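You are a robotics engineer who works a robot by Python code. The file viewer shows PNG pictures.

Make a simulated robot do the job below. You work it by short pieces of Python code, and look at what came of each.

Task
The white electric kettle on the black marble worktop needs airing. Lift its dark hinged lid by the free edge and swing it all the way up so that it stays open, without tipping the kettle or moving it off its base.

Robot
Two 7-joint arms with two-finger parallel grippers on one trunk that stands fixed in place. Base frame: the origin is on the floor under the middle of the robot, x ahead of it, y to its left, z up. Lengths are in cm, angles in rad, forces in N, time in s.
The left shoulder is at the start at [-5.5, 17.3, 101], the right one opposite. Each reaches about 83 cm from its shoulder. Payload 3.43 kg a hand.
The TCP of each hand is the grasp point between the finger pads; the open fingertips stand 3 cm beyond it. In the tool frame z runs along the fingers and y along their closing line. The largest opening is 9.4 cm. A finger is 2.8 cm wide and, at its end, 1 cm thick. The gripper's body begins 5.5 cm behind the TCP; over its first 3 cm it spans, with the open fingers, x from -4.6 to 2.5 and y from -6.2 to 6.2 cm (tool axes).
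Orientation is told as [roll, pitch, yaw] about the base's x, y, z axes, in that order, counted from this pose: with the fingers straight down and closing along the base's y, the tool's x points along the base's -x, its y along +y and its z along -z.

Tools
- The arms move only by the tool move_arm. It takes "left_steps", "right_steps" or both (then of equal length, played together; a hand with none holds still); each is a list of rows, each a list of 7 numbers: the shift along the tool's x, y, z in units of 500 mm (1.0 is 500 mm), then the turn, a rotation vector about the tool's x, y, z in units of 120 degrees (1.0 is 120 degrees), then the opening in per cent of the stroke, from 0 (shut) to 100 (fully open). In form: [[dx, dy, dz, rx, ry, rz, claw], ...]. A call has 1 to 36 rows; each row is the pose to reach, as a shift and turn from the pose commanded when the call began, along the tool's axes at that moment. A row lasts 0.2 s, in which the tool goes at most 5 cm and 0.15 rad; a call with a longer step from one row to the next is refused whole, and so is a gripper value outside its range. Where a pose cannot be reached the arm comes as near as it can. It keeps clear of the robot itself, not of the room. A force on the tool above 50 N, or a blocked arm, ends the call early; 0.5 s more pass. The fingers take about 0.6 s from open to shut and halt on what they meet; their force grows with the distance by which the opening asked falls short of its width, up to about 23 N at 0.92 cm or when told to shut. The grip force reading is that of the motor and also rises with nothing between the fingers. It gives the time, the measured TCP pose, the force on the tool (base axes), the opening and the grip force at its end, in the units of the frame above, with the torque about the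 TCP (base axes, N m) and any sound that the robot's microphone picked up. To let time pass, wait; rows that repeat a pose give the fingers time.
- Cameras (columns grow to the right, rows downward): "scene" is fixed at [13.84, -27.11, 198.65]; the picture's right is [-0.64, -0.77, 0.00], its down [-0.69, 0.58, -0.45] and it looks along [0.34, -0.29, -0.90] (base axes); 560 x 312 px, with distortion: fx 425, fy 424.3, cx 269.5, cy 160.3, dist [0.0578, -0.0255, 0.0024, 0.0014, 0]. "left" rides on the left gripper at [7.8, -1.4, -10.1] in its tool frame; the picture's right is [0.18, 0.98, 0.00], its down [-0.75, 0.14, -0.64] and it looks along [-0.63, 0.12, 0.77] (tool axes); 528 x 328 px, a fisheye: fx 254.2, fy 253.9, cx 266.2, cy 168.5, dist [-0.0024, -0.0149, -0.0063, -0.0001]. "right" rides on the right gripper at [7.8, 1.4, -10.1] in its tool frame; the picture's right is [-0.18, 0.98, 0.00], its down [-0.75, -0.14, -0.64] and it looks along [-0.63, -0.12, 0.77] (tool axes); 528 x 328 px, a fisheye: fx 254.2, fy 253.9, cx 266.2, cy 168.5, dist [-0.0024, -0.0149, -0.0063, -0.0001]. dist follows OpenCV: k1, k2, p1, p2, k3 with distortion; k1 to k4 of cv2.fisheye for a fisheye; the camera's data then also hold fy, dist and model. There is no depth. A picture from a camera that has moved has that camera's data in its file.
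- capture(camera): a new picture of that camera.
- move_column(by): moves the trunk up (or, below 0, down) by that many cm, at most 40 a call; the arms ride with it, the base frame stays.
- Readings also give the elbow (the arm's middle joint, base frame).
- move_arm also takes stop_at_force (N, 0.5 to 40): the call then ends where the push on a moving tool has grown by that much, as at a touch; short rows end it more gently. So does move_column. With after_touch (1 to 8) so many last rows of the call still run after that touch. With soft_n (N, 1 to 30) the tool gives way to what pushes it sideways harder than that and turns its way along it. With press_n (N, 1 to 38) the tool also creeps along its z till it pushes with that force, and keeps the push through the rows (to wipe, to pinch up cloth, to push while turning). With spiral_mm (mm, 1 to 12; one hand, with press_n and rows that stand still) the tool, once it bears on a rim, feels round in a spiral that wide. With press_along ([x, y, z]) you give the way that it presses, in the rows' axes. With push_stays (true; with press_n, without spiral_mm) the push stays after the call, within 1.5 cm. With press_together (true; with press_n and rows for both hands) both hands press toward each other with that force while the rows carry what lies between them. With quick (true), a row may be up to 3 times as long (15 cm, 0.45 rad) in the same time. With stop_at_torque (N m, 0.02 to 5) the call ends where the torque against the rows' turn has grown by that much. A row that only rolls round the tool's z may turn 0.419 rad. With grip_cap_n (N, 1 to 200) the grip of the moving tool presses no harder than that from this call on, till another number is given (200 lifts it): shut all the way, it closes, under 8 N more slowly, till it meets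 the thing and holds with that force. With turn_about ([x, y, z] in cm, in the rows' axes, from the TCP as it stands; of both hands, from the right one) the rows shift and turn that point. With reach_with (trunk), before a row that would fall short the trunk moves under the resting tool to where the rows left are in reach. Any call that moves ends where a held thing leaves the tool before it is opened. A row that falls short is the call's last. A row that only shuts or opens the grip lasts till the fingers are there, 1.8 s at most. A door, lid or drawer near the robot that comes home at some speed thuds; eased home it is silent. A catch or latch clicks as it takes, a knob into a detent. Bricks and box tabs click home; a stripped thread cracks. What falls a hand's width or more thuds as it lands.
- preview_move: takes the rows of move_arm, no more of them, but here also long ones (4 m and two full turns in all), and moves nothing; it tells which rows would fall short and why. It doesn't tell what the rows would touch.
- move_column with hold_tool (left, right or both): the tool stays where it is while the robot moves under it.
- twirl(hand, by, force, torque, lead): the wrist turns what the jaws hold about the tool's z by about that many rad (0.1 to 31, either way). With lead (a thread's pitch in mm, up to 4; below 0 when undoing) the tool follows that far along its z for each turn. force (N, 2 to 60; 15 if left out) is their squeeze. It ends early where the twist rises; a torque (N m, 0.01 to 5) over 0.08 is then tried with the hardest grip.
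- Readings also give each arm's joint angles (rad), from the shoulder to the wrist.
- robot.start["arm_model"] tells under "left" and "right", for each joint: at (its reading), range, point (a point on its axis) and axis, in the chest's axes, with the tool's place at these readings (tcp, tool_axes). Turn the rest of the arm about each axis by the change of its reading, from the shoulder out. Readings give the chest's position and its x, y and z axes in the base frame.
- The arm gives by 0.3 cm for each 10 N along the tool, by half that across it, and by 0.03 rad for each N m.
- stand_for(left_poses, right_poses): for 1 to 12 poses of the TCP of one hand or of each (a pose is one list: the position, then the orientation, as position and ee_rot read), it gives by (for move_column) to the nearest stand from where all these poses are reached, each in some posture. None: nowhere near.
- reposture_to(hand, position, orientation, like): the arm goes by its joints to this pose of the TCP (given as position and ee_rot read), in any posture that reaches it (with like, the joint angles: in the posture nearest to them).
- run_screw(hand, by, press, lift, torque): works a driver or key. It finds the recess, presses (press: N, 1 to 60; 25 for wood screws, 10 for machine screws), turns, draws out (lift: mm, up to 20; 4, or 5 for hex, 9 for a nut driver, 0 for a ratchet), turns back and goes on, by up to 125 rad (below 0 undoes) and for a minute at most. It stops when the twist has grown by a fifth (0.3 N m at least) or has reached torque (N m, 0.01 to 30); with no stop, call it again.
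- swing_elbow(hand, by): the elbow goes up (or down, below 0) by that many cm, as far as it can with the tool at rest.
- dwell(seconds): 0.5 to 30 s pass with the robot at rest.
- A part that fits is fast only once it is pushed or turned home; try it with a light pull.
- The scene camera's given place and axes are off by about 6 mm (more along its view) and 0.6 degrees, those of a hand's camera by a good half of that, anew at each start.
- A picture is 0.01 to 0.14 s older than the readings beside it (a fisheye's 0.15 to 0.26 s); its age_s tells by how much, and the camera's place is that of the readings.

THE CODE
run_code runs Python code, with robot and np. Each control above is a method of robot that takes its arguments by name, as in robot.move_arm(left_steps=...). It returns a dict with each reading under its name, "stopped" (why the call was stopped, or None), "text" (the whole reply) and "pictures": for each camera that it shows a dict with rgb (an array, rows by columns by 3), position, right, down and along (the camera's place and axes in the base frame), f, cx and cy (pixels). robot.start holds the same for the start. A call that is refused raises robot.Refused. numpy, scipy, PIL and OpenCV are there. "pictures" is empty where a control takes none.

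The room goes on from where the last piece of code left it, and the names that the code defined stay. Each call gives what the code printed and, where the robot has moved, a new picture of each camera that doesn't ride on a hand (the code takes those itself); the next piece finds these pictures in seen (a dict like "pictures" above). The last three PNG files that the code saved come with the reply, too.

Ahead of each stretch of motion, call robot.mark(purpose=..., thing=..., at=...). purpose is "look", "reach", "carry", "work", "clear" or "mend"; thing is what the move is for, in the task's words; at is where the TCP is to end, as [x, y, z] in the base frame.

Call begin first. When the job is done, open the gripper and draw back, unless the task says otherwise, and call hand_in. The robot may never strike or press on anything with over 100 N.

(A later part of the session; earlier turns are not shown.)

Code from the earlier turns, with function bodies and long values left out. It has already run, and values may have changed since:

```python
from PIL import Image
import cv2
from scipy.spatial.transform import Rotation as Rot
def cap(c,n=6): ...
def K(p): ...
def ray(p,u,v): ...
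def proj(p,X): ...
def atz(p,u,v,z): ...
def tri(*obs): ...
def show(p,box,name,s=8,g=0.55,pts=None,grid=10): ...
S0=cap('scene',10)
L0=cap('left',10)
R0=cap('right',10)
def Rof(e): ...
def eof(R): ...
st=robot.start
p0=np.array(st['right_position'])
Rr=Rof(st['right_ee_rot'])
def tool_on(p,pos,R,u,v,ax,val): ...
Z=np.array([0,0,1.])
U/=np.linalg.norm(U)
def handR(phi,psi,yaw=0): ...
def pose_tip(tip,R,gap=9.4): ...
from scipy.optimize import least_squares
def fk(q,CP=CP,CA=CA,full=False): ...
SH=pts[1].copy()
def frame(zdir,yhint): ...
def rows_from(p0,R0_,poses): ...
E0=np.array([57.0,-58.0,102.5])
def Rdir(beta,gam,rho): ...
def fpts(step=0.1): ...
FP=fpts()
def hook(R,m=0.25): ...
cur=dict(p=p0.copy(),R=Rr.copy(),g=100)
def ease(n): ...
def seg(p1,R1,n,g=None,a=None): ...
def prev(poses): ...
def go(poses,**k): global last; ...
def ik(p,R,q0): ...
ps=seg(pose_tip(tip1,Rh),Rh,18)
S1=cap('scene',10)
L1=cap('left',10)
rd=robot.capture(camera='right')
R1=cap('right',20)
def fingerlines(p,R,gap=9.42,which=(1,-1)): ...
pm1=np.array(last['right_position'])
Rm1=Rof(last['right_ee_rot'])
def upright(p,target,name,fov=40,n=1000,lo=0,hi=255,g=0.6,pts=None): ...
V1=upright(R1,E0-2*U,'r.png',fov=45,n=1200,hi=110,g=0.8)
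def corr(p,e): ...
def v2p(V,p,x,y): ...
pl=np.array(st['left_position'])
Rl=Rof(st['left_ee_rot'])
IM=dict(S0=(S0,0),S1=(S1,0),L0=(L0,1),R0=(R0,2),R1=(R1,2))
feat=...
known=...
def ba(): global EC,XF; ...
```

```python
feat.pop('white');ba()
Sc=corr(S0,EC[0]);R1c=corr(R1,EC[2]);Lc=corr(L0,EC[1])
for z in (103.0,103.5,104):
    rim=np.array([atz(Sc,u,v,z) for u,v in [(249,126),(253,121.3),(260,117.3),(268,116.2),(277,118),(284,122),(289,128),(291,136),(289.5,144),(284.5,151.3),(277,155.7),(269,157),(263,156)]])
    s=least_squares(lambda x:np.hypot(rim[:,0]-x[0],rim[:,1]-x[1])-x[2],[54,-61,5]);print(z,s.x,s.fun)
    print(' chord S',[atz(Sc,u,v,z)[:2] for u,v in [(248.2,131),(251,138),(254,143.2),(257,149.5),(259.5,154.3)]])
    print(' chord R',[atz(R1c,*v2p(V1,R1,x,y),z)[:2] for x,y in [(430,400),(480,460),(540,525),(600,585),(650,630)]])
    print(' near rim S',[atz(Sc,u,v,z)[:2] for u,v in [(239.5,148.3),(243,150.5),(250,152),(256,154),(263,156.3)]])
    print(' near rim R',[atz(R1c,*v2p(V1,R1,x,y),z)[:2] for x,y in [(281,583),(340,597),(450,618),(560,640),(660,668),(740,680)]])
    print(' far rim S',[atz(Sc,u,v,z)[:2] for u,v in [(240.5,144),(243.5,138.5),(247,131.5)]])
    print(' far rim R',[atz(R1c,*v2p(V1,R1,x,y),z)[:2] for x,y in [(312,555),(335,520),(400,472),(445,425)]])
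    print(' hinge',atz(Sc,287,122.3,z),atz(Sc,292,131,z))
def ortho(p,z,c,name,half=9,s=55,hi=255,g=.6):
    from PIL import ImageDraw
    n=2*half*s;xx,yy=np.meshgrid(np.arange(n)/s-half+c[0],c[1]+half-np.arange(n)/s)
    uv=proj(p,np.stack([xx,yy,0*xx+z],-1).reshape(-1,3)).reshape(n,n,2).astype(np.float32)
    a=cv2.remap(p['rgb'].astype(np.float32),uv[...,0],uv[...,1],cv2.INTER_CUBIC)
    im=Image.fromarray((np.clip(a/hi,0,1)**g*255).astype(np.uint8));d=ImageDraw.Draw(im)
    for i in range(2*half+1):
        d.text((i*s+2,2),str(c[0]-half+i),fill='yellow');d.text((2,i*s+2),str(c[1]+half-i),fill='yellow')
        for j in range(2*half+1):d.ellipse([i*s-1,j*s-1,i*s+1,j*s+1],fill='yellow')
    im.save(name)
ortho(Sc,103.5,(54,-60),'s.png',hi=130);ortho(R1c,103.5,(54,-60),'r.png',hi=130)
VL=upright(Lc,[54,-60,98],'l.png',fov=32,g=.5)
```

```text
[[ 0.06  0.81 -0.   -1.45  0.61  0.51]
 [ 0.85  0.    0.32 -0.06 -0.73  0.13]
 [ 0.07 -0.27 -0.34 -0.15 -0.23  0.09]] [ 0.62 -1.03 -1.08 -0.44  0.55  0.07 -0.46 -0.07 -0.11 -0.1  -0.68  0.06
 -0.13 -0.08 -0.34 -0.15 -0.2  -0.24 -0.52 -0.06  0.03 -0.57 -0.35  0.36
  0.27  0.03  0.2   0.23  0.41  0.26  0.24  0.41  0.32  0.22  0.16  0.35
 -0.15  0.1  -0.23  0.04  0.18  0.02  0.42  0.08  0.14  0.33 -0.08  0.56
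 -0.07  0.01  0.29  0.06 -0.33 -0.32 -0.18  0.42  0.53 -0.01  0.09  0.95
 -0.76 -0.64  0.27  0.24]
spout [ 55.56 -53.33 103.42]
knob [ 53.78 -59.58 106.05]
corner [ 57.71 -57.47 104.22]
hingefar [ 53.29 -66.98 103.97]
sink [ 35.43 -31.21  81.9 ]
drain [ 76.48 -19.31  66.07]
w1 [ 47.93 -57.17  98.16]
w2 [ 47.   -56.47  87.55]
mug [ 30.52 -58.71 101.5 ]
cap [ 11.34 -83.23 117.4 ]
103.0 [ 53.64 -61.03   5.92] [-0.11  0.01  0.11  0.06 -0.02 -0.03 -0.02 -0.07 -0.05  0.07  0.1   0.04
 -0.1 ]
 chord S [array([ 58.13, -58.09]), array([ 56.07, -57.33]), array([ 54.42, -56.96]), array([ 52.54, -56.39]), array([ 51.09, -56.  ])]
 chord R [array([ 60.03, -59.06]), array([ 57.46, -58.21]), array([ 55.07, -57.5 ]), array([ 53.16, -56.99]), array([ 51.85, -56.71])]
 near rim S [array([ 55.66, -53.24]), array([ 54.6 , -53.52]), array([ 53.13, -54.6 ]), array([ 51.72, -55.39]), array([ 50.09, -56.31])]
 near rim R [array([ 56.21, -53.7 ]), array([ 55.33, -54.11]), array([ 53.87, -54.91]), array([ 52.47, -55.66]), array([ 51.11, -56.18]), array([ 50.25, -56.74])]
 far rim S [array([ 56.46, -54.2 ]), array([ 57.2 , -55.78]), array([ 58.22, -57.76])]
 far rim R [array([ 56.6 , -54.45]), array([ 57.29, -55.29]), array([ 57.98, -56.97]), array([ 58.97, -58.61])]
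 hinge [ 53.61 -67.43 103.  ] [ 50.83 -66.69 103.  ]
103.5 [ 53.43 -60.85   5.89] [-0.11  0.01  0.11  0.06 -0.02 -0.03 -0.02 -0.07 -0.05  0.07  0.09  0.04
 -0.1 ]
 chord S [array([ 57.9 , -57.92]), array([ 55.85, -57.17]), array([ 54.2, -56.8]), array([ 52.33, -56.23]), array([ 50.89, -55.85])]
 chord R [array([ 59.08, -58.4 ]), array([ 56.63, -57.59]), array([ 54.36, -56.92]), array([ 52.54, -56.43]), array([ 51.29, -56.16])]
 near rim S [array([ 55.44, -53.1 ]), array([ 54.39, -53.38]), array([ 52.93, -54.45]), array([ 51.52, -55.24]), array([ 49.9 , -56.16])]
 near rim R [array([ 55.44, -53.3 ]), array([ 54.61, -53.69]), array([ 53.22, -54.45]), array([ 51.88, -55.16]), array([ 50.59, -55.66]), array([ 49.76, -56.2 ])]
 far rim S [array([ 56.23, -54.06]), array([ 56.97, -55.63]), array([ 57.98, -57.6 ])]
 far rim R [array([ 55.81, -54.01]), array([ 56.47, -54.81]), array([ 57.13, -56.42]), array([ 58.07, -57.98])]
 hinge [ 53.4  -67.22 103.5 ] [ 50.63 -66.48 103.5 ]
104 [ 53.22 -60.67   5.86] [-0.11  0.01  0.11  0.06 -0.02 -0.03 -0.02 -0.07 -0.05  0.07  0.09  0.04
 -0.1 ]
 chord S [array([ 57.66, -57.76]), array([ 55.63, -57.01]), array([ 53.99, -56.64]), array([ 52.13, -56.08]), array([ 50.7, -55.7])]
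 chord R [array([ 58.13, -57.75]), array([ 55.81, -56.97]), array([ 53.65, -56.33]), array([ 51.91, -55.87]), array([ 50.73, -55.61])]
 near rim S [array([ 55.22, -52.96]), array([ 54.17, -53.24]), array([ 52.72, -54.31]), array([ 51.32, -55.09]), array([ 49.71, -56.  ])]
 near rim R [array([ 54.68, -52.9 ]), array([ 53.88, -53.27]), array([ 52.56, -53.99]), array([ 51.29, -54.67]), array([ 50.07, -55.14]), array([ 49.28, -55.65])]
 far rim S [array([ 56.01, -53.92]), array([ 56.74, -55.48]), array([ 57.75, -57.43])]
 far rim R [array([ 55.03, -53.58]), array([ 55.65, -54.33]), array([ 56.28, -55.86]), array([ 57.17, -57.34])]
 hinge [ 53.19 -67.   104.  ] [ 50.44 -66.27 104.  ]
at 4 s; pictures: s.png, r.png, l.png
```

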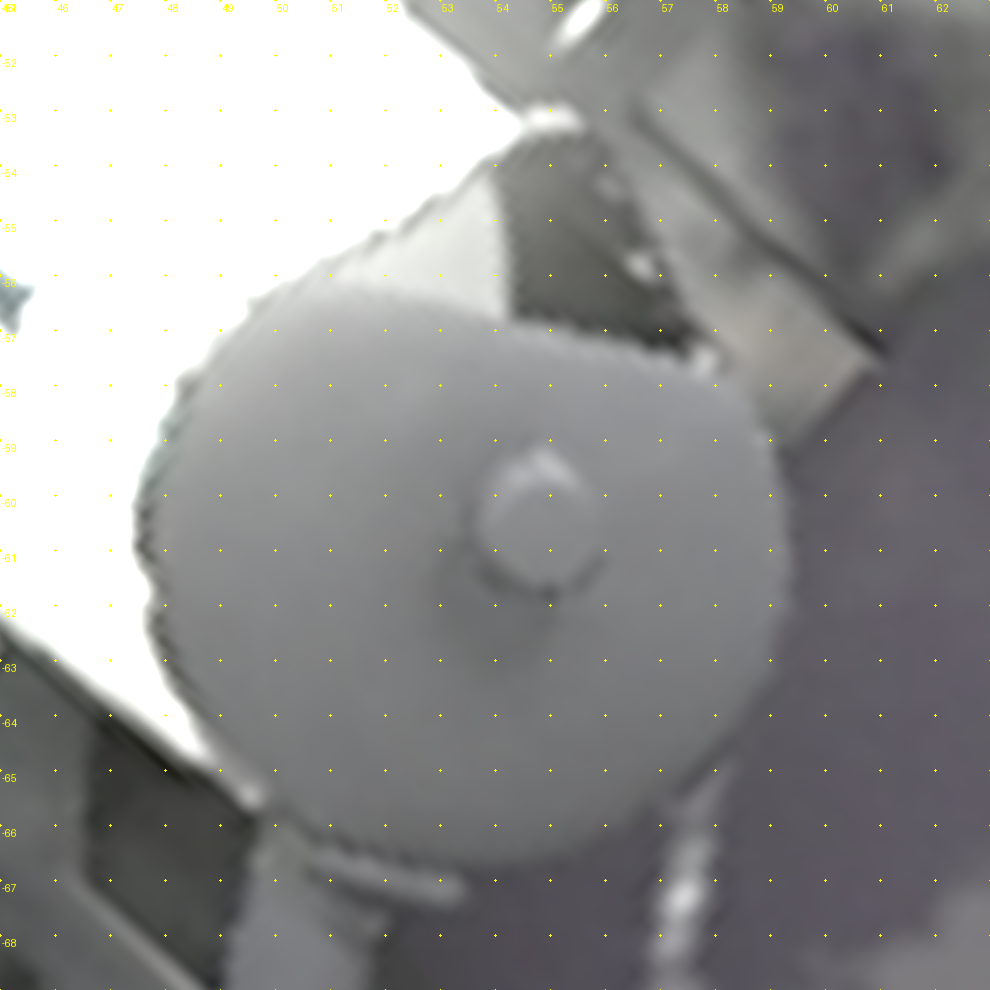

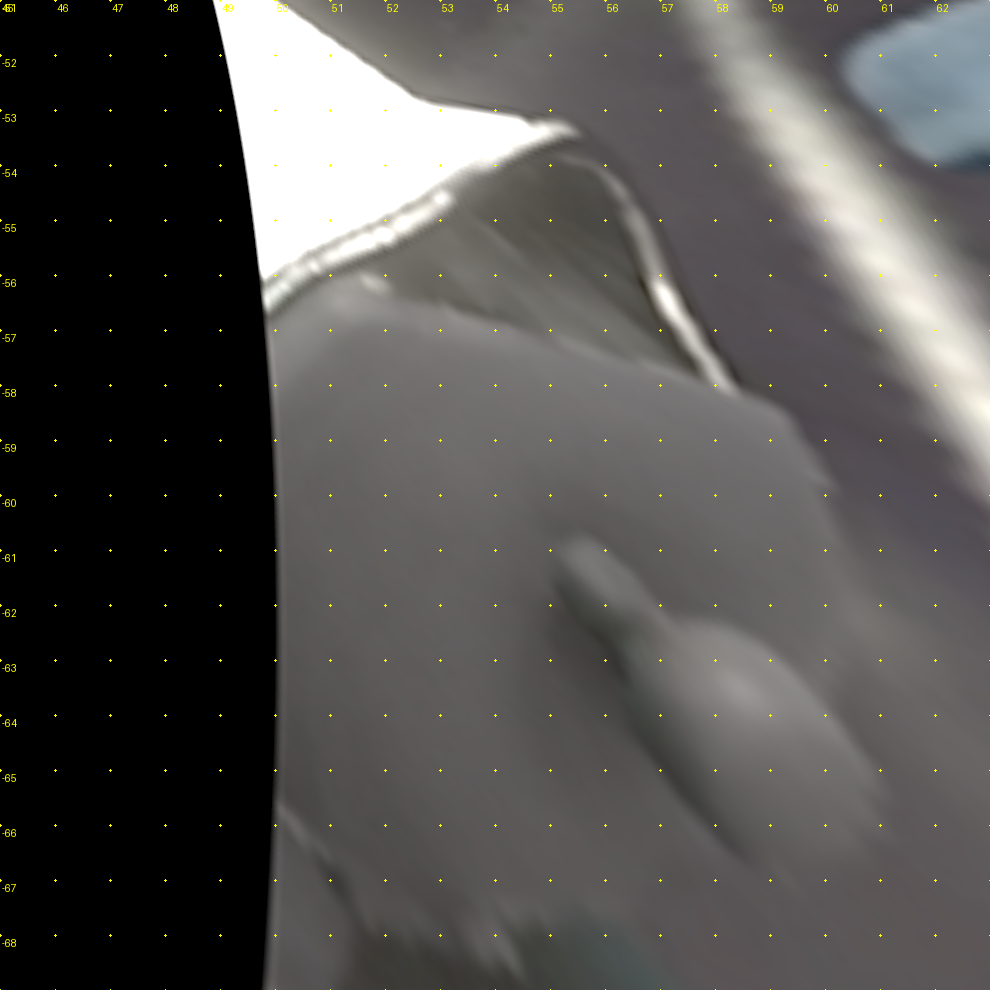

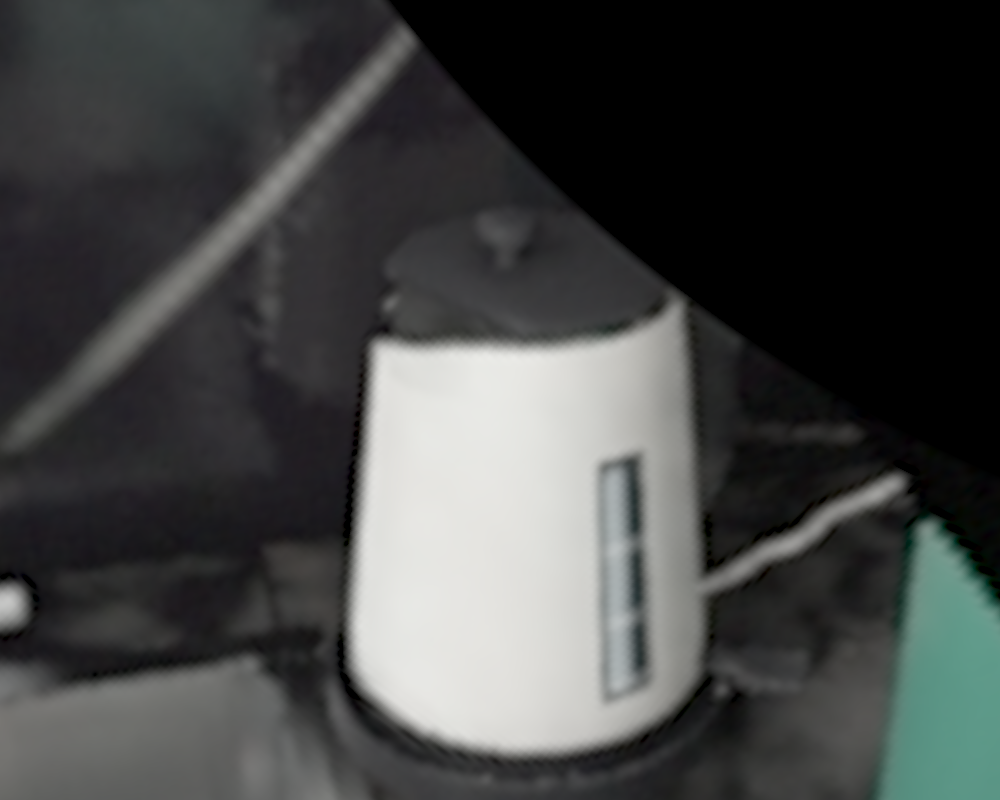

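```python
U=np.array([0.258,0.966,0]);U/=np.linalg.norm(U);A=np.cross(U,Z);F=np.stack([A,U,Z],1)
E0=np.array([54.42,-56.75,103.45]);H=np.array([51.8,-66.62,103.9])
def clear(l):
    c=5.55-np.hypot(l[:,0],l[:,1]+4.15)
    s=(3.4-np.abs(l[:,0])-l[:,1]+np.minimum(l[:,2],0)*1.0)/1.414
    s=np.where(l[:,1]>0,s,-9)
    return np.maximum(c,s).min(),c.min()
def hook(R,m=0.3,zl=0.15):
    Q=FP@R.T@F;best=(-9,)
    for dz in np.arange(-2.0,1,0.1):
        q=Q+[0,0,dz];lo=q[q[:,2]<m*0.7]; band=q[(q[:,2]>zl)&(q[:,2]<0.9)]
        if len(lo)==0 or len(band)==0 or q[:,2].min()>zl:continue
        du=-band[:,1].min()+0.05
        h=-(q[q[:,2]<=zl][:,1].min()+du)
        if h<=best[0]:continue
        das=np.arange(-1,2.5,.1);cs=[clear(lo+[da,du,0]) for da in das];i=int(np.argmax([c[0] for c in cs]))
        if cs[i][0]>=m: best=(h,np.array([das[i],du,dz]),cs[i])
    return best
res=[]
for beta in range(30,85,5):
  for gam in range(25,55,5):
    for rho in range(0,61,5):
        R=Rdir(beta,gam,rho)
        if np.linalg.norm(E0-R@np.array([0,-2,23.5])-SH)>62:continue
        b=hook(R)
        if b[0]<0:continue
        tip=E0+F@b[1]
        w=[np.linalg.norm(tip-R@np.array([0,-g/2,23.5])-SH) for g in (4,9.4)]
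        res.append((b[0],beta,gam,rho,w[0],w[1],*b[1],*b[2],*(R[:,1]@F)))
res=np.array(res)
np.set_printoptions(linewidth=160)
for lim in (58,59,60,61):
    r_=res[res[:,5]<lim];print(lim);print(r_[np.argsort(-r_[:,0])[:8]])
```

```text
58
[[ 0.42 30.   35.   50.   56.91 57.83  1.1   0.05  0.2   0.36 -0.17 -0.06 -0.85  0.53]
 [ 0.34 30.   30.   45.   55.56 56.5   1.2   0.27  0.5   0.49 -0.12 -0.05 -0.79  0.61]
 [ 0.34 30.   30.   40.   55.56 56.65  1.1   0.36  0.5   0.38 -0.17  0.01 -0.75  0.66]
 [ 0.32 30.   35.   55.   56.87 57.61  1.2   0.05  0.2   0.39 -0.26 -0.12 -0.87  0.47]
 [ 0.3  35.   30.   40.   55.99 56.86  1.1   0.32  0.5   0.36 -0.27 -0.05 -0.75  0.66]
 [ 0.3  35.   30.   35.   56.   57.03  1.    0.41  0.5   0.34 -0.23  0.01 -0.7   0.71]
 [ 0.29 35.   30.   45.   55.97 56.67  1.2   0.24  0.5   0.45 -0.28 -0.12 -0.78  0.61]
 [ 0.28 35.   35.   50.   57.27 57.94  1.1   0.1   0.3   0.41 -0.29 -0.14 -0.84  0.53]]
59
[[ 0.52 30.   35.   45.   56.95 58.03  1.    0.05  0.2   0.4  -0.04 -0.   -0.82  0.58]
 [ 0.45 35.   35.   40.   57.35 58.38  0.9   0.13  0.3   0.41 -0.09 -0.01 -0.78  0.63]
 [ 0.44 35.   35.   45.   57.3  58.15  1.    0.05  0.2   0.34 -0.22 -0.07 -0.81  0.58]
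 [ 0.42 30.   35.   50.   56.91 57.83  1.1   0.05  0.2   0.36 -0.17 -0.06 -0.85  0.53]
 [ 0.4  30.   35.   40.   56.95 58.19  0.9   0.27  0.3   0.34 -0.23  0.06 -0.78  0.63]
 [ 0.37 40.   35.   40.   57.89 58.69  0.9   0.12  0.3   0.35 -0.25 -0.08 -0.77  0.63]
 [ 0.34 30.   30.   45.   55.56 56.5   1.2   0.27  0.5   0.49 -0.12 -0.05 -0.79  0.61]
 [ 0.34 30.   30.   40.   55.56 56.65  1.1   0.36  0.5   0.38 -0.17  0.01 -0.75  0.66]]
60
[[ 0.52 30.   35.   45.   56.95 58.03  1.    0.05  0.2   0.4  -0.04 -0.   -0.82  0.58]
 [ 0.48 30.   40.   50.   58.4  59.44  0.9  -0.04  0.    0.37 -0.08 -0.03 -0.87  0.49]
 [ 0.45 35.   35.   40.   57.35 58.38  0.9   0.13  0.3   0.41 -0.09 -0.01 -0.78  0.63]
 [ 0.45 30.   40.   45.   58.44 59.65  0.8   0.09  0.1   0.36 -0.14  0.04 -0.84  0.54]
 [ 0.44 35.   35.   45.   57.3  58.15  1.    0.05  0.2   0.34 -0.22 -0.07 -0.81  0.58]
 [ 0.43 35.   40.   45.   58.77 59.75  0.8   0.02  0.1   0.38 -0.12 -0.03 -0.84  0.54]
 [ 0.42 30.   35.   50.   56.91 57.83  1.1   0.05  0.2   0.36 -0.17 -0.06 -0.85  0.53]
 [ 0.4  30.   35.   40.   56.95 58.19  0.9   0.27  0.3   0.34 -0.23  0.06 -0.78  0.63]]
61
[[ 0.52 30.   35.   45.   56.95 58.03  1.    0.05  0.2   0.4  -0.04 -0.   -0.82  0.58]
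 [ 0.48 30.   40.   50.   58.4  59.44  0.9  -0.04  0.    0.37 -0.08 -0.03 -0.87  0.49]
 [ 0.46 40.   40.   40.   59.29 60.23  0.7  -0.01  0.1   0.3  -0.18 -0.04 -0.81  0.59]
 [ 0.45 35.   35.   40.   57.35 58.38  0.9   0.13  0.3   0.41 -0.09 -0.01 -0.78  0.63]
 [ 0.45 30.   40.   45.   58.44 59.65  0.8   0.09  0.1   0.36 -0.14  0.04 -0.84  0.54]
 [ 0.44 35.   35.   45.   57.3  58.15  1.    0.05  0.2   0.34 -0.22 -0.07 -0.81  0.58]
 [ 0.43 35.   40.   45.   58.77 59.75  0.8   0.02  0.1   0.38 -0.12 -0.03 -0.84  0.54]
 [ 0.42 30.   35.   50.   56.91 57.83  1.1   0.05  0.2   0.36 -0.17 -0.06 -0.85  0.53]]
at 4 s; pictures: none, as the robot has not moved
```

```python
Rh=Rdir(35,36,221.5);print((Rh.T@F))
tipF=E0+F@np.array([0.9,0.12,0.22])
tip2=tipF+F@np.array([-1.0,1.7,2.3])
err=pm1-cur['p']
ps=seg(pose_tip(tip2,Rh)-err*0.7,Rh,7)
robot.mark(purpose='reach',thing="free edge of the kettle's lid",at=list(ps[-1][0]))
r=go(ps)
R2=cap('right',20);S2=cap('scene',8);L2=cap('left',10)
pm2=np.array(last['right_position']);Rm2=Rof(last['right_ee_rot'])
R2c=corr(R2,EC[2])
def model(th=0):
    t=np.linspace(0,2*np.pi,90);a=5.85*np.sin(t);u=np.minimum(5.85*np.cos(t)-4.15,0)
    lid=E0+np.stack([a,u,0*a+0.45],1)@F.T
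    lid=H+(lid-H)@Rot.from_rotvec(A*np.radians(th)).as_matrix().T
    s=np.linspace(-3.9,3.9,40);sp=E0+np.stack([s,3.75-np.abs(s),0*s],1)@F.T
    kn=H+(XF['knob']-H)@Rot.from_rotvec(A*np.radians(th)).as_matrix().T
    return [('red',lid),('lime',sp),('yellow',np.array([kn]+[H+A*x for x in np.linspace(-1.45,1.45,8)]))]
V2=upright(R2c,E0-3*U,'r.png',fov=60,n=1200,hi=130,g=0.8)
upright(R2c,E0-3*U,'r2.png',fov=60,n=1200,hi=200,g=0.6,pts=model()+[('cyan',fingerlines(pm2,Rm2))])
upright(corr(L2,EC[1]),E0,'l.png',fov=20,g=.5,pts=model()+[('cyan',fingerlines(pm2,Rm2))])
print(R2['position'],pm2+Rm2@[7.8,1.4,-10.1],R1['position'],pm1+Rm1@[7.8,1.4,-10.1])
```

```text
[[-0.75 -0.39 -0.54]
 [ 0.02  0.8  -0.61]
 [ 0.66 -0.46 -0.59]]
stopped None t 6.1 pos [52.05, -56.63, 110.66] err [-0.06 -0.05 -0.13] roterr [-0.001, -0.002, 0.002]
 F [-0.2, 0.0, 0.4] M [-0.03, -0.03, 0.01] gap 9.42 q [0.834, 0.583, 0.988, 0.974, -1.557, 0.977, 0.117] elbow [12.38, -37.71, 118.85] chest [-8.34, 0.04, 101.47] []
[ 40.77 -50.72 111.75] [ 40.67 -50.76 111.54] [ 40.27 -45.31 113.54] [ 40.11 -45.37 113.49]
at 6 s; pictures: scene, r.png, r2.png, l.png
```

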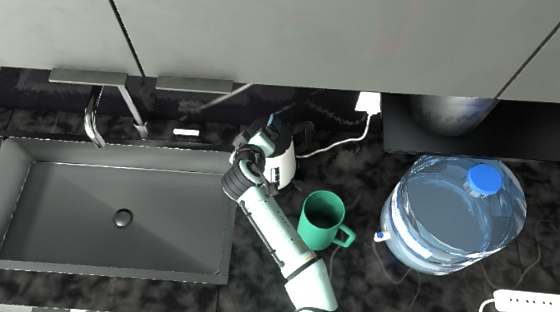

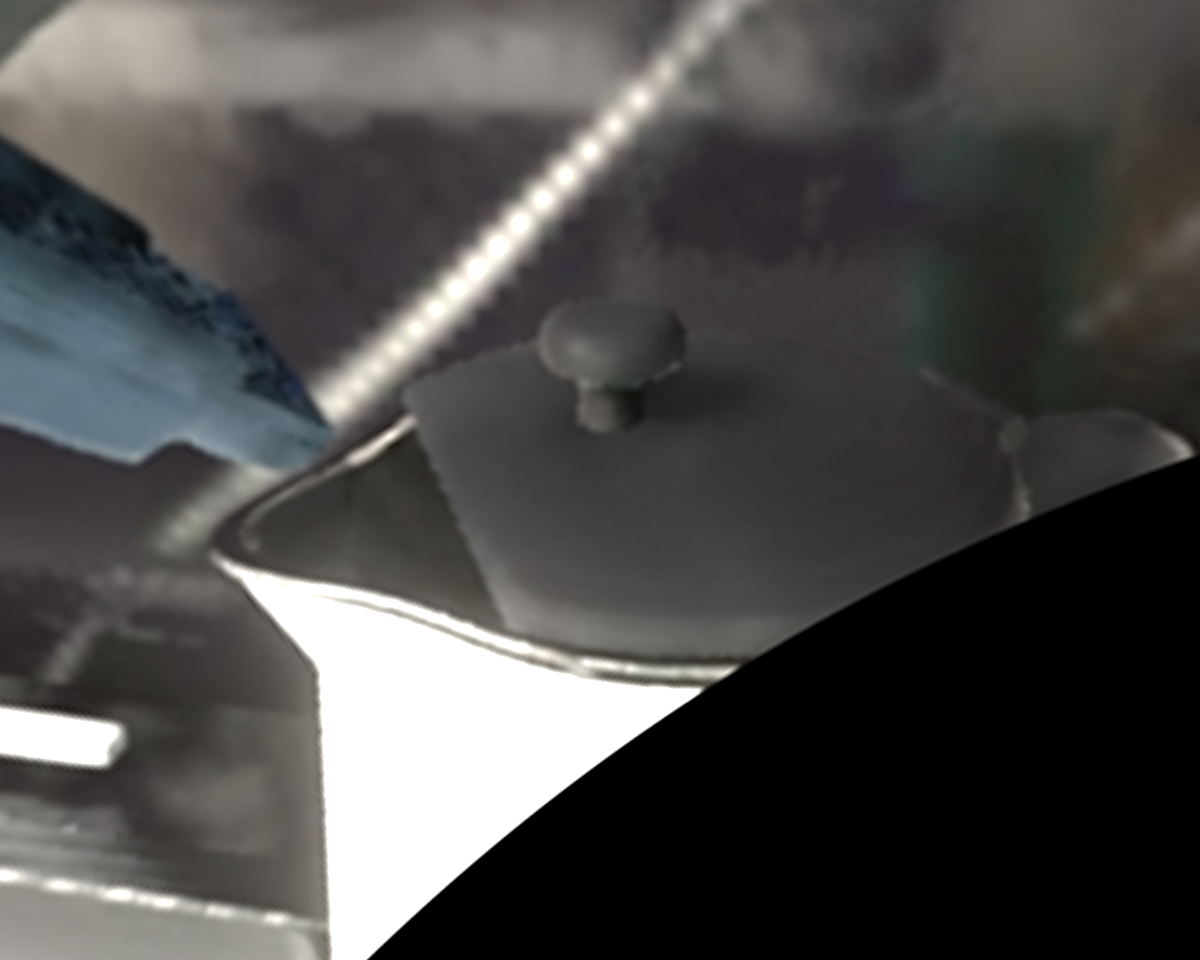

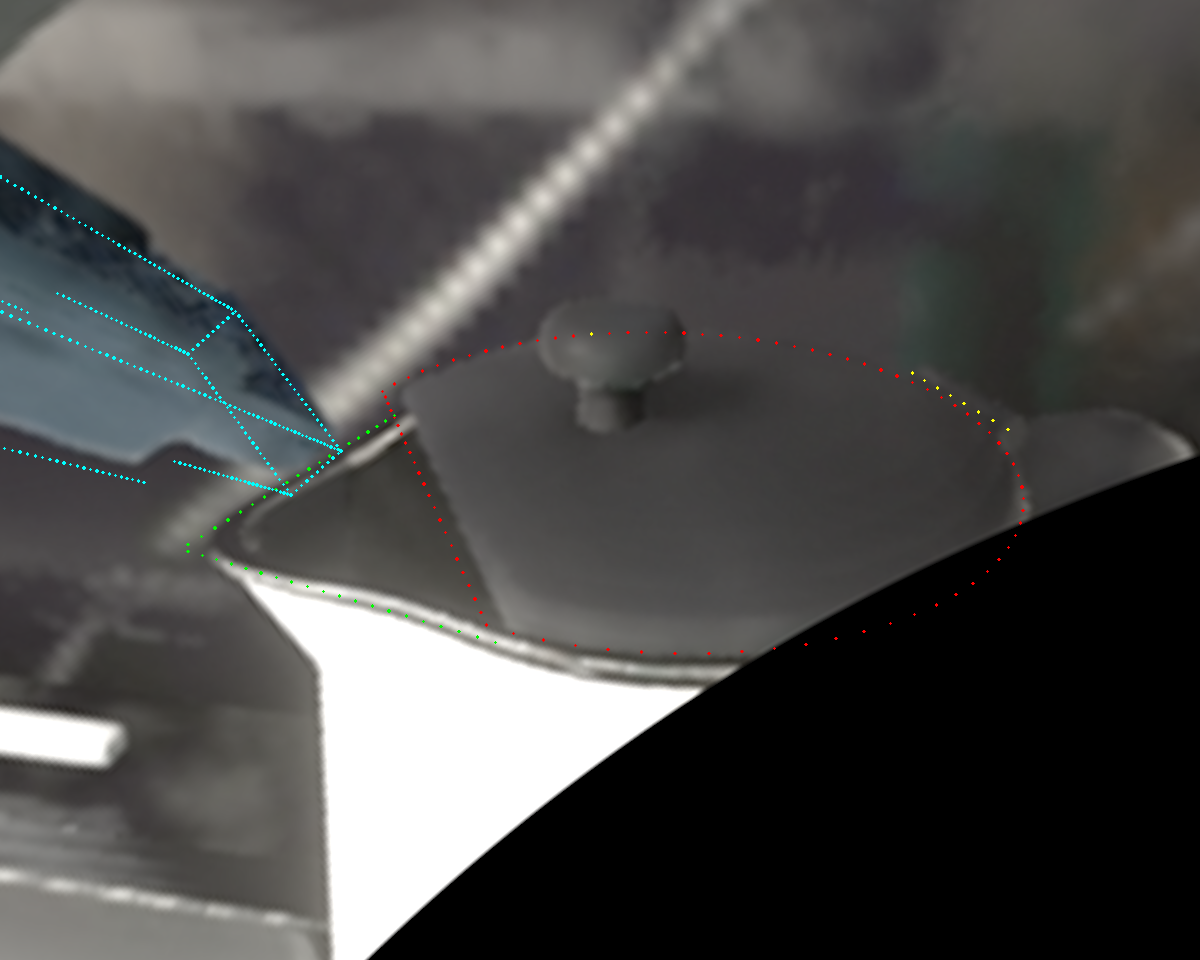

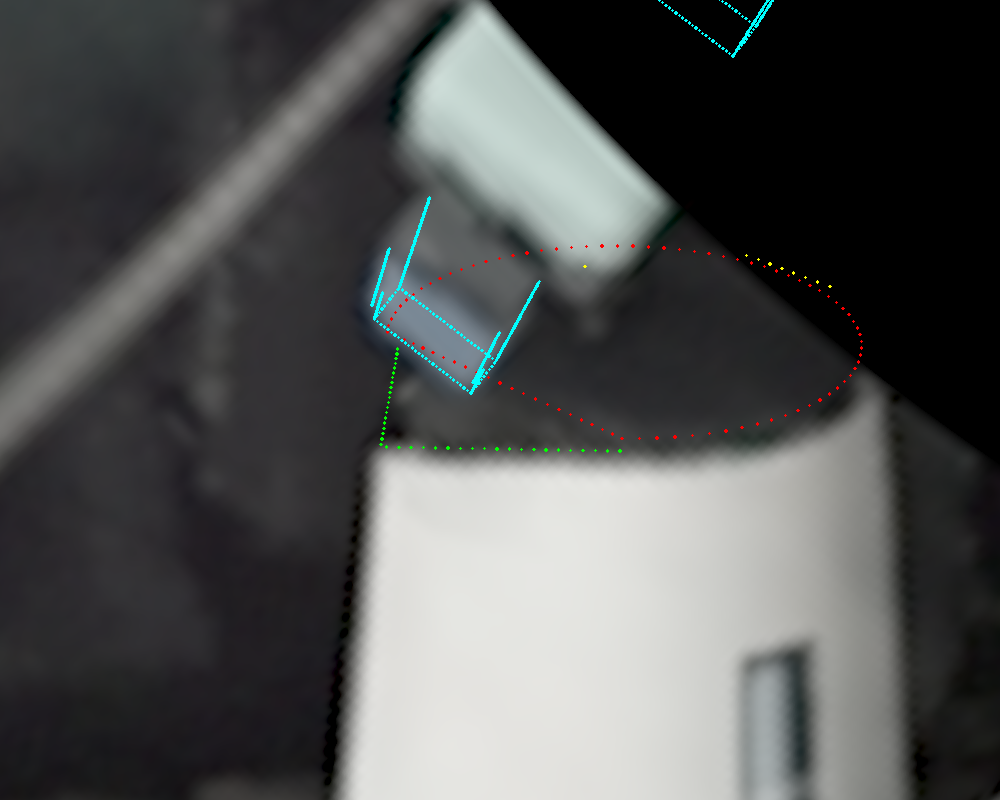

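```python
IM['R2']=(R2,2);IM['L2']=(L2,1);IM['L1']=(L1,1);IM['S2']=(S2,0)
def v2(x,y): return v2p(V2,R2c,x,y)
feat['spout']=feat['spout'][:3]+[('R2',*v2(210,550),1)]
feat['knob']=feat['knob'][:2]+[('R2',*v2(613,343),.6)]
feat['corner']=feat['corner'][:2]+[('R2',*v2(402,390),1)]
feat['hingefar']=feat['hingefar'][:2]+[('R2',*v2(925,375),2)]
feat['hingenear']=[('S0',292,131,1),('R2',*v2(1012,435),1)]
def ba2():
    global EC,XF,DP,C
    names=list(feat);X0=[tri(*[(IM[i][0],u,v) for i,u,v,s in feat[n]])[0] for n in names]
    sig=np.array([[.5,.5,1,.01,.01,.01],[.3,.3,.3,.007,.007,.007],[.3,.3,.3,.006,.006,.006]]);s2=np.array([.1]*3+[.002]*3)
    def cams(x):
        E=x[:18].reshape(3,6)*sig;C={k:corr(p,E[i]) for k,(p,i) in IM.items()}
        C['R1']=corr(C['R1'],x[18:24]*s2);C['R2']=corr(C['R2'],x[24:30]*s2);return C
    def f(x):
        X=x[30:].reshape(-1,3);C=cams(x);r=[x[:30]]
        for n,P_ in zip(names,X):
            for i,u,v,s in feat[n]: r.append((proj(C[i],P_)[0]-[u,v])/s)
        for i,P_,u,v,s in known:r.append((proj(C[i],P_)[0]-[u,v])/s)
        return np.concatenate(r)
    s=least_squares(f,np.r_[np.zeros(30),np.ravel(X0)],loss='soft_l1',f_scale=2)
    EC=s.x[:18].reshape(3,6)*sig;XF=dict(zip(names,s.x[30:].reshape(-1,3)));C=cams(s.x)
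    print(s.fun[:30].reshape(5,6),s.fun[30:]);
    for n in names:print(n,XF[n],(XF[n]-E0)@F)
ba2()
# camera -> tool transform from the start picture
M0=np.stack([C['R0'][k] for k in('right','down','along')],1);tc=Rr.T@(C['R0']['position']-p0);Rc=Rr.T@M0
def toolfrom(c):
    R=np.stack([c[k] for k in('right','down','along')],1)@Rc.T;return c['position']-R@tc,R
pt2,Rt2=toolfrom(C['R2']);print('tool est',pt2,'cmd',cur['p'],'meas',pm2,Rot.from_matrix(Rt2@Rh.T).as_rotvec()*100)
print('tip local',(pt2+Rt2@[0,4.71,3]-E0)@F)
for z in (103.3,103.6,103.9):
    print(z,'chord',[((atz(C['R2'],*v2(x,y),z)-E0)@F)[:2] for x,y in [(402,390),(430,460),(465,540),(505,628)]])
    print('  chord1',[((atz(C['R1'],*v2p(V1,R1,x,y),z)-E0)@F)[:2] for x,y in [(430,400),(480,460),(540,525),(600,585),(650,630)]])
    print('  near',[((atz(C['R2'],*v2(x,y),z)-E0)@F)[:2] for x,y in [(250,568),(330,583),(400,600),(470,622),(530,644),(620,660)]])
    print('  near1',[((atz(C['R1'],*v2p(V1,R1,x,y),z)-E0)@F)[:2] for x,y in [(340,594),(460,612),(560,625),(660,650),(740,660)]])
    print('  far',[((atz(C['R2'],*v2(x,y),z)-E0)@F)[:2] for x,y in [(243,535),(280,497),(350,462),(412,420)]])
    print('  far1',[((atz(C['R1'],*v2p(V1,R1,x,y),z)-E0)@F)[:2] for x,y in [(312,555),(335,520),(400,472),(445,425)]])
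show(C['S2'],(245,100,300,150),'s.png',s=16,g=0.6,pts=[('red',fingerlines(pt2,Rt2,which=(-1,)))])
upright(C['L2'],E0,'l.png',fov=20,g=.5,pts=model()+[('cyan',fingerlines(pt2,Rt2))])
_=upright(C['R2'],E0-3*U,'r2.png',fov=60,n=1200,hi=200,g=0.6,pts=model()+[('cyan',fingerlines(pt2,Rt2))])
```

```text
[[-0.03  0.91 -0.1  -1.37  0.71  0.58]
 [ 0.79  0.03  0.36  0.03 -0.6   0.26]
 [ 0.15 -0.2  -0.38  0.05 -0.42  0.1 ]
 [-0.11 -0.77 -0.71  0.41 -0.13  0.02]
 [ 1.25  0.77  0.21 -0.24  0.41  0.12]] [ 0.59 -0.84 -0.95 -0.57  0.69  0.02 -0.22  0.14  0.06 -0.46 -0.18 -0.68  0.17  0.39 -0.56 -0.55 -0.92  0.26  0.75 -0.35  0.02 -0.05 -0.17 -0.26  0.16  0.19
 -0.53  0.02 -0.01 -0.48 -0.39  0.32  0.22  0.02  0.17  0.19  0.41  0.26  0.24  0.42  0.33  0.23  0.17  0.36 -0.17  0.11 -0.26  0.05  0.15  0.02  0.33  0.07
 -0.17 -0.07 -0.04 -0.04 -0.14  0.56 -0.37  0.78 -0.07  0.01  0.28  0.05 -0.52 -0.36 -0.24  0.41  0.49  0.02  0.06  1.   -0.72 -0.67  0.31  0.23]
spout [ 55.63 -53.42 103.23] [ 0.31  3.52 -0.22]
knob [ 53.89 -59.85 105.82] [ 0.28 -3.13  2.37]
corner [ 58.   -57.82 103.99] [ 3.74 -0.11  0.54]
hingefar [ 53.28 -67.18 103.8 ] [  1.59 -10.38   0.35]
sink [ 35.46 -31.24  81.74] [-24.9   19.75 -21.71]
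drain [ 76.77 -19.36  65.58] [ 11.95  41.89 -37.87]
w1 [ 47.98 -57.29  97.98] [-6.08 -2.19 -5.47]
w2 [ 47.06 -56.61  87.32] [ -7.15  -1.76 -16.13]
mug [ 30.51 -58.77 101.45] [-22.58  -8.12  -2.  ]
cap [ 11.27 -83.26 117.44] [-34.85 -36.74  13.99]
hingenear [ 50.61 -66.48 103.64] [ -1.17 -10.38   0.19]
tool est [ 52.24 -56.54 110.88] cmd [ 52.11 -56.58 110.79] meas [ 52.05 -56.63 110.66] [ 0.17 -0.12  0.26]
tip local [-0.08  2.01  2.82]
103.3 chord [array([ 5.54, -0.41]), array([ 2.09, -0.3 ]), array([-0.89, -0.25]), array([-3.37, -0.23])]
  chord1 [array([ 5.08, -0.54]), array([ 2.49, -0.38]), array([ 0.09, -0.31]), array([-1.82, -0.31]), array([-3.11, -0.37])]
  near [array([-0.6 ,  2.97]), array([-1.42,  1.89]), array([-2.21,  1.  ]), array([-3.07,  0.19]), array([-3.84, -0.45]), array([-4.57, -1.47])]
  near1 [array([-0.43,  2.89]), array([-1.59,  1.64]), array([-2.47,  0.61]), array([-3.57, -0.26]), array([-4.22, -1.03])]
  far [array([0.45, 3.02]), array([1.56, 2.37]), array([2.5 , 1.07]), array([ 3.95, -0.32])]
  far1 [array([0.76, 2.91]), array([1.61, 2.3 ]), array([2.67, 0.9 ]), array([ 3.99, -0.38])]
103.6 chord [array([ 4.81, -0.3 ]), array([ 1.49, -0.2 ]), array([-1.38, -0.16]), array([-3.78, -0.14])]
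  chord1 [array([ 4.43, -0.3 ]), array([ 1.92, -0.15]), array([-0.41, -0.08]), array([-2.26, -0.08]), array([-3.52, -0.14])]
  near [array([-1.11,  2.95]), array([-1.9 ,  1.91]), array([-2.66,  1.05]), array([-3.49,  0.27]), array([-4.23, -0.35]), array([-4.93, -1.32])]
  near1 [array([-0.91,  3.03]), array([-2.04,  1.81]), array([-2.9 ,  0.81]), array([-3.97, -0.03]), array([-4.6 , -0.78])]
  far [array([-0.09,  3.  ]), array([0.97, 2.37]), array([1.88, 1.12]), array([ 3.28, -0.22])]
  far1 [array([0.24, 3.04]), array([1.07, 2.45]), array([2.09, 1.09]), array([ 3.37, -0.15])]
103.9 chord [array([ 4.08, -0.2 ]), array([ 0.88, -0.1 ]), array([-1.88, -0.06]), array([-4.19, -0.04])]
  chord1 [array([ 3.78, -0.07]), array([1.34, 0.08]), array([-0.91,  0.15]), array([-2.71,  0.15]), array([-3.92,  0.09])]
  near [array([-1.62,  2.93]), array([-2.38,  1.93]), array([-3.11,  1.11]), array([-3.91,  0.35]), array([-4.62, -0.24]), array([-5.3 , -1.18])]
  near1 [array([-1.4 ,  3.16]), array([-2.49,  1.98]), array([-3.32,  1.01]), array([-4.36,  0.2 ]), array([-4.97, -0.53])]
  far [array([-0.64,  2.98]), array([0.39, 2.38]), array([1.26, 1.17]), array([ 2.61, -0.12])]
  far1 [array([-0.28,  3.18]), array([0.52, 2.6 ]), array([1.51, 1.29]), array([2.76, 0.08])]
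at 6 s; pictures: s.png, l.png, r2.png
```

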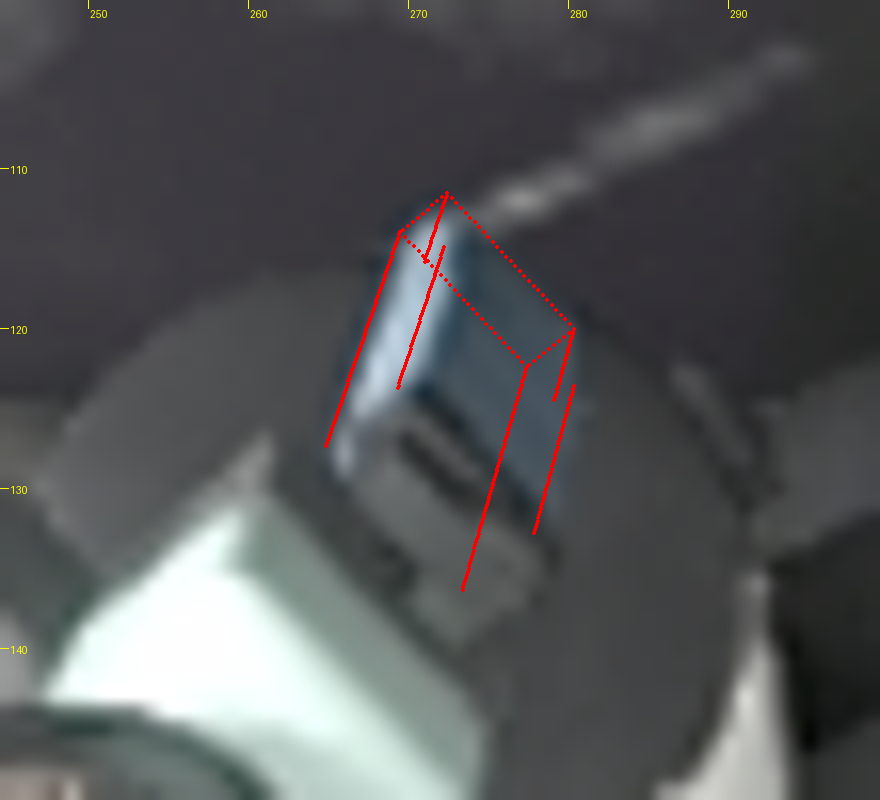

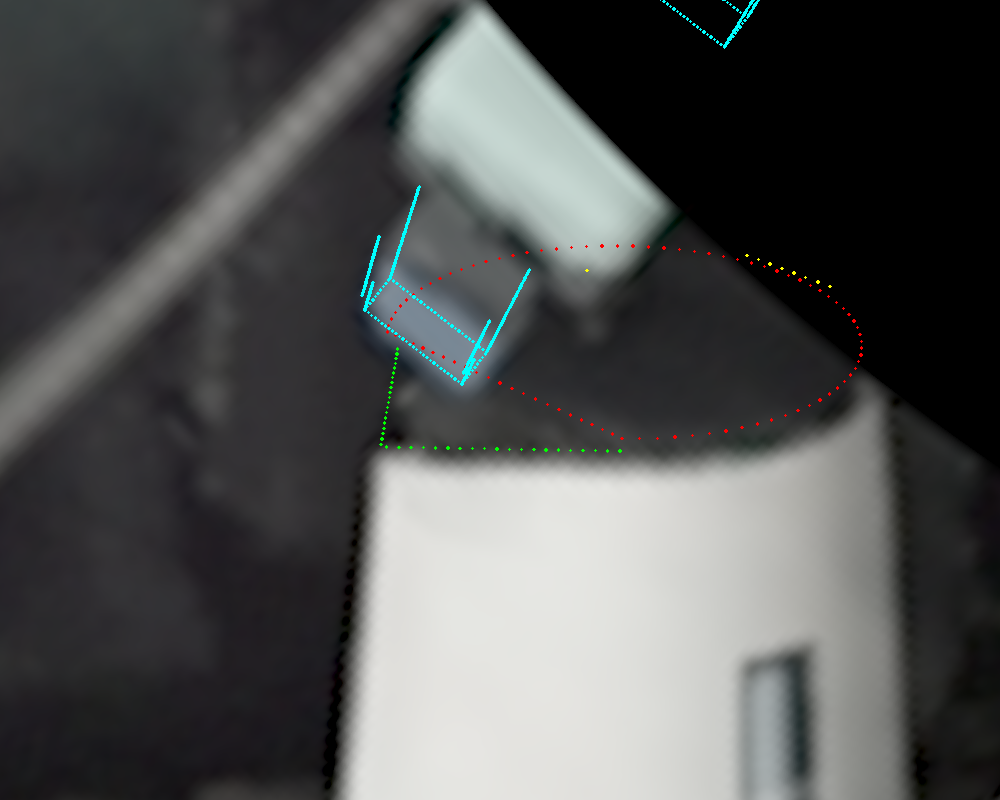

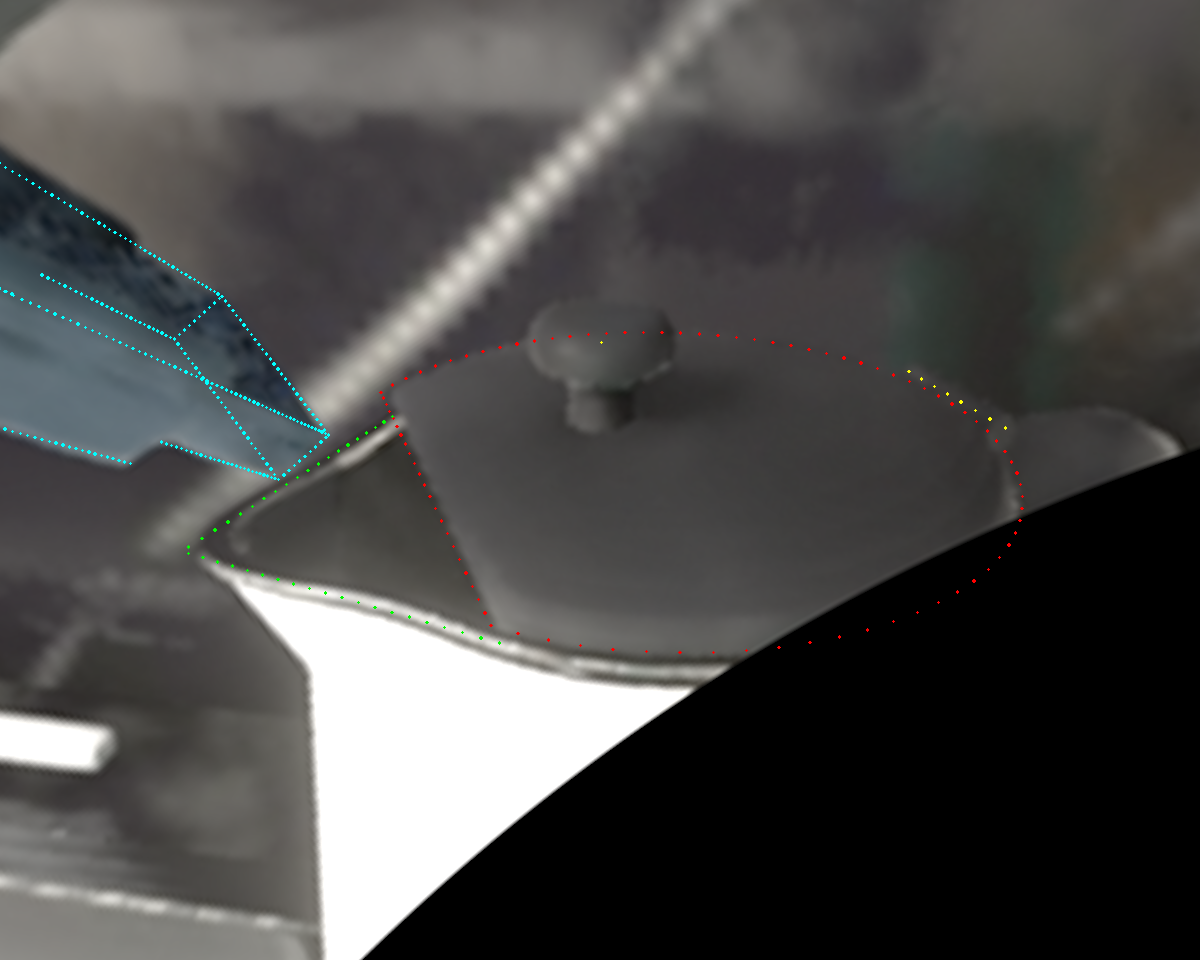

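```python
E0=E0+F@np.array([0.15,-0.1,-0.15]);H=(XF['hingefar']+XF['hingenear'])/2
print(E0,H,(H-E0)@F)
Q=np.array([[q[0],-q[1],q[2]] for q in FP])@Rh.T@F
for dz in (0.4,0.2,0,-0.2,-0.4):
    q=Q+[0,0,dz];zl=0.1;band=q[(q[:,2]>zl)&(q[:,2]<0.9)];du=-band[:,1].min()+0.12
    lo=q[q[:,2]<0.15];das=np.arange(0,2.5,.1);cs=[clear(lo+[da,du,0]) for da in das];i=int(np.argmax([c[0] for c in cs]))
    print(dz,round(du,2),round(das[i],2),np.array(cs[i]),'hook',round(-(q[:,1].min()+du),2),np.array([c[0] for c in cs])[5:20:2])
print((pt2+Rt2@[0,4.71,3]-E0)@F)
```

```text
[ 54.54 -56.89 103.3 ] [ 51.94 -66.83 103.72] [  0.06 -10.28   0.42]
0.4 0.32 0.9 [ 0.51 -0.12] hook 0.23 [ 0.22  0.37  0.51  0.37  0.23  0.09 -0.05 -0.19]
0.2 0.16 0.9 [ 0.38 -0.15] hook 0.39 [ 0.1   0.24  0.38  0.24  0.1  -0.04 -0.18 -0.32]
0 0.04 1.3 [-0.14 -0.73] hook 0.5 [-0.68 -0.54 -0.4  -0.25 -0.14 -0.28 -0.42 -0.56]
-0.2 -0.11 1.4 [-0.2  -0.74] hook 0.66 [-0.81 -0.67 -0.52 -0.38 -0.24 -0.27 -0.41 -0.55]
-0.4 -0.27 1.6 [-0.29 -0.79] hook 0.82 [-1.02 -0.87 -0.73 -0.59 -0.45 -0.31 -0.33 -0.44]
[-0.23  2.11  2.97]
at 6 s; pictures: none, as the robot has not moved
```

```python
off=cur['p']+cur['R']@[0,4.7,3]-(pt2+Rt2@[0,4.71,3])   # commanded minus seen
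t0=np.array([-0.23,2.11,2.97]);t2=np.array([0.92,0.12,0.12]);t1=t2+np.array([-0.8,0.75,0.9])
ps=[]
for s in ease(9):
    t=(1-s)**2*t0+2*s*(1-s)*t1+s*s*t2
    ps.append((pose_tip(E0+F@t+off,Rh),Rh,100))
robot.mark(purpose='reach',thing="free edge of the kettle's lid",at=list(ps[-1][0]))
r=go(ps,stop_at_force=1.5)
def look(th=0,n=12):
    global Rn,Ln,Sn,Vn,ptn,Rtn
    Rn=corr(cap('right',n),EC[2]);Ln=corr(cap('left',8),EC[1]);Sn=corr(cap('scene',6),EC[0])
    ptn,Rtn=toolfrom(Rn);print('tip local',(ptn+Rtn@[0,4.71,3]-E0)@F)
    tg=H+7*(np.cos(np.radians(th))*U+np.sin(np.radians(th))*Z)
    Vn=upright(Rn,tg,'r.png',fov=65,n=1200,hi=170,g=0.65,pts=model(th))
    upright(Ln,E0-3*U-2*Z,'l.png',fov=36,g=.5,pts=model(th))
look()
```

```text
stopped stopped in row 7 (right hand): the force on the tool changed by as much as was asked; the commanded pose now lies on the row's line, as far along as the tool got t 8.1 pos [52.15, -57.92, 109.11] err [-0.56  0.88  1.18] roterr [-0.0, -0.003, 0.002]
 F [1.7, -0.9, 1.0] M [-0.04, -0.11, -0.05] gap 9.38 q [0.848, 0.606, 0.967, 0.974, -1.564, 0.935, 0.127] elbow [12.3, -38.3, 117.87] chest [-8.34, 0.05, 101.47] []
tip local [0.2  0.78 1.13]
at 8 s; pictures: scene, r.png, l.png
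```

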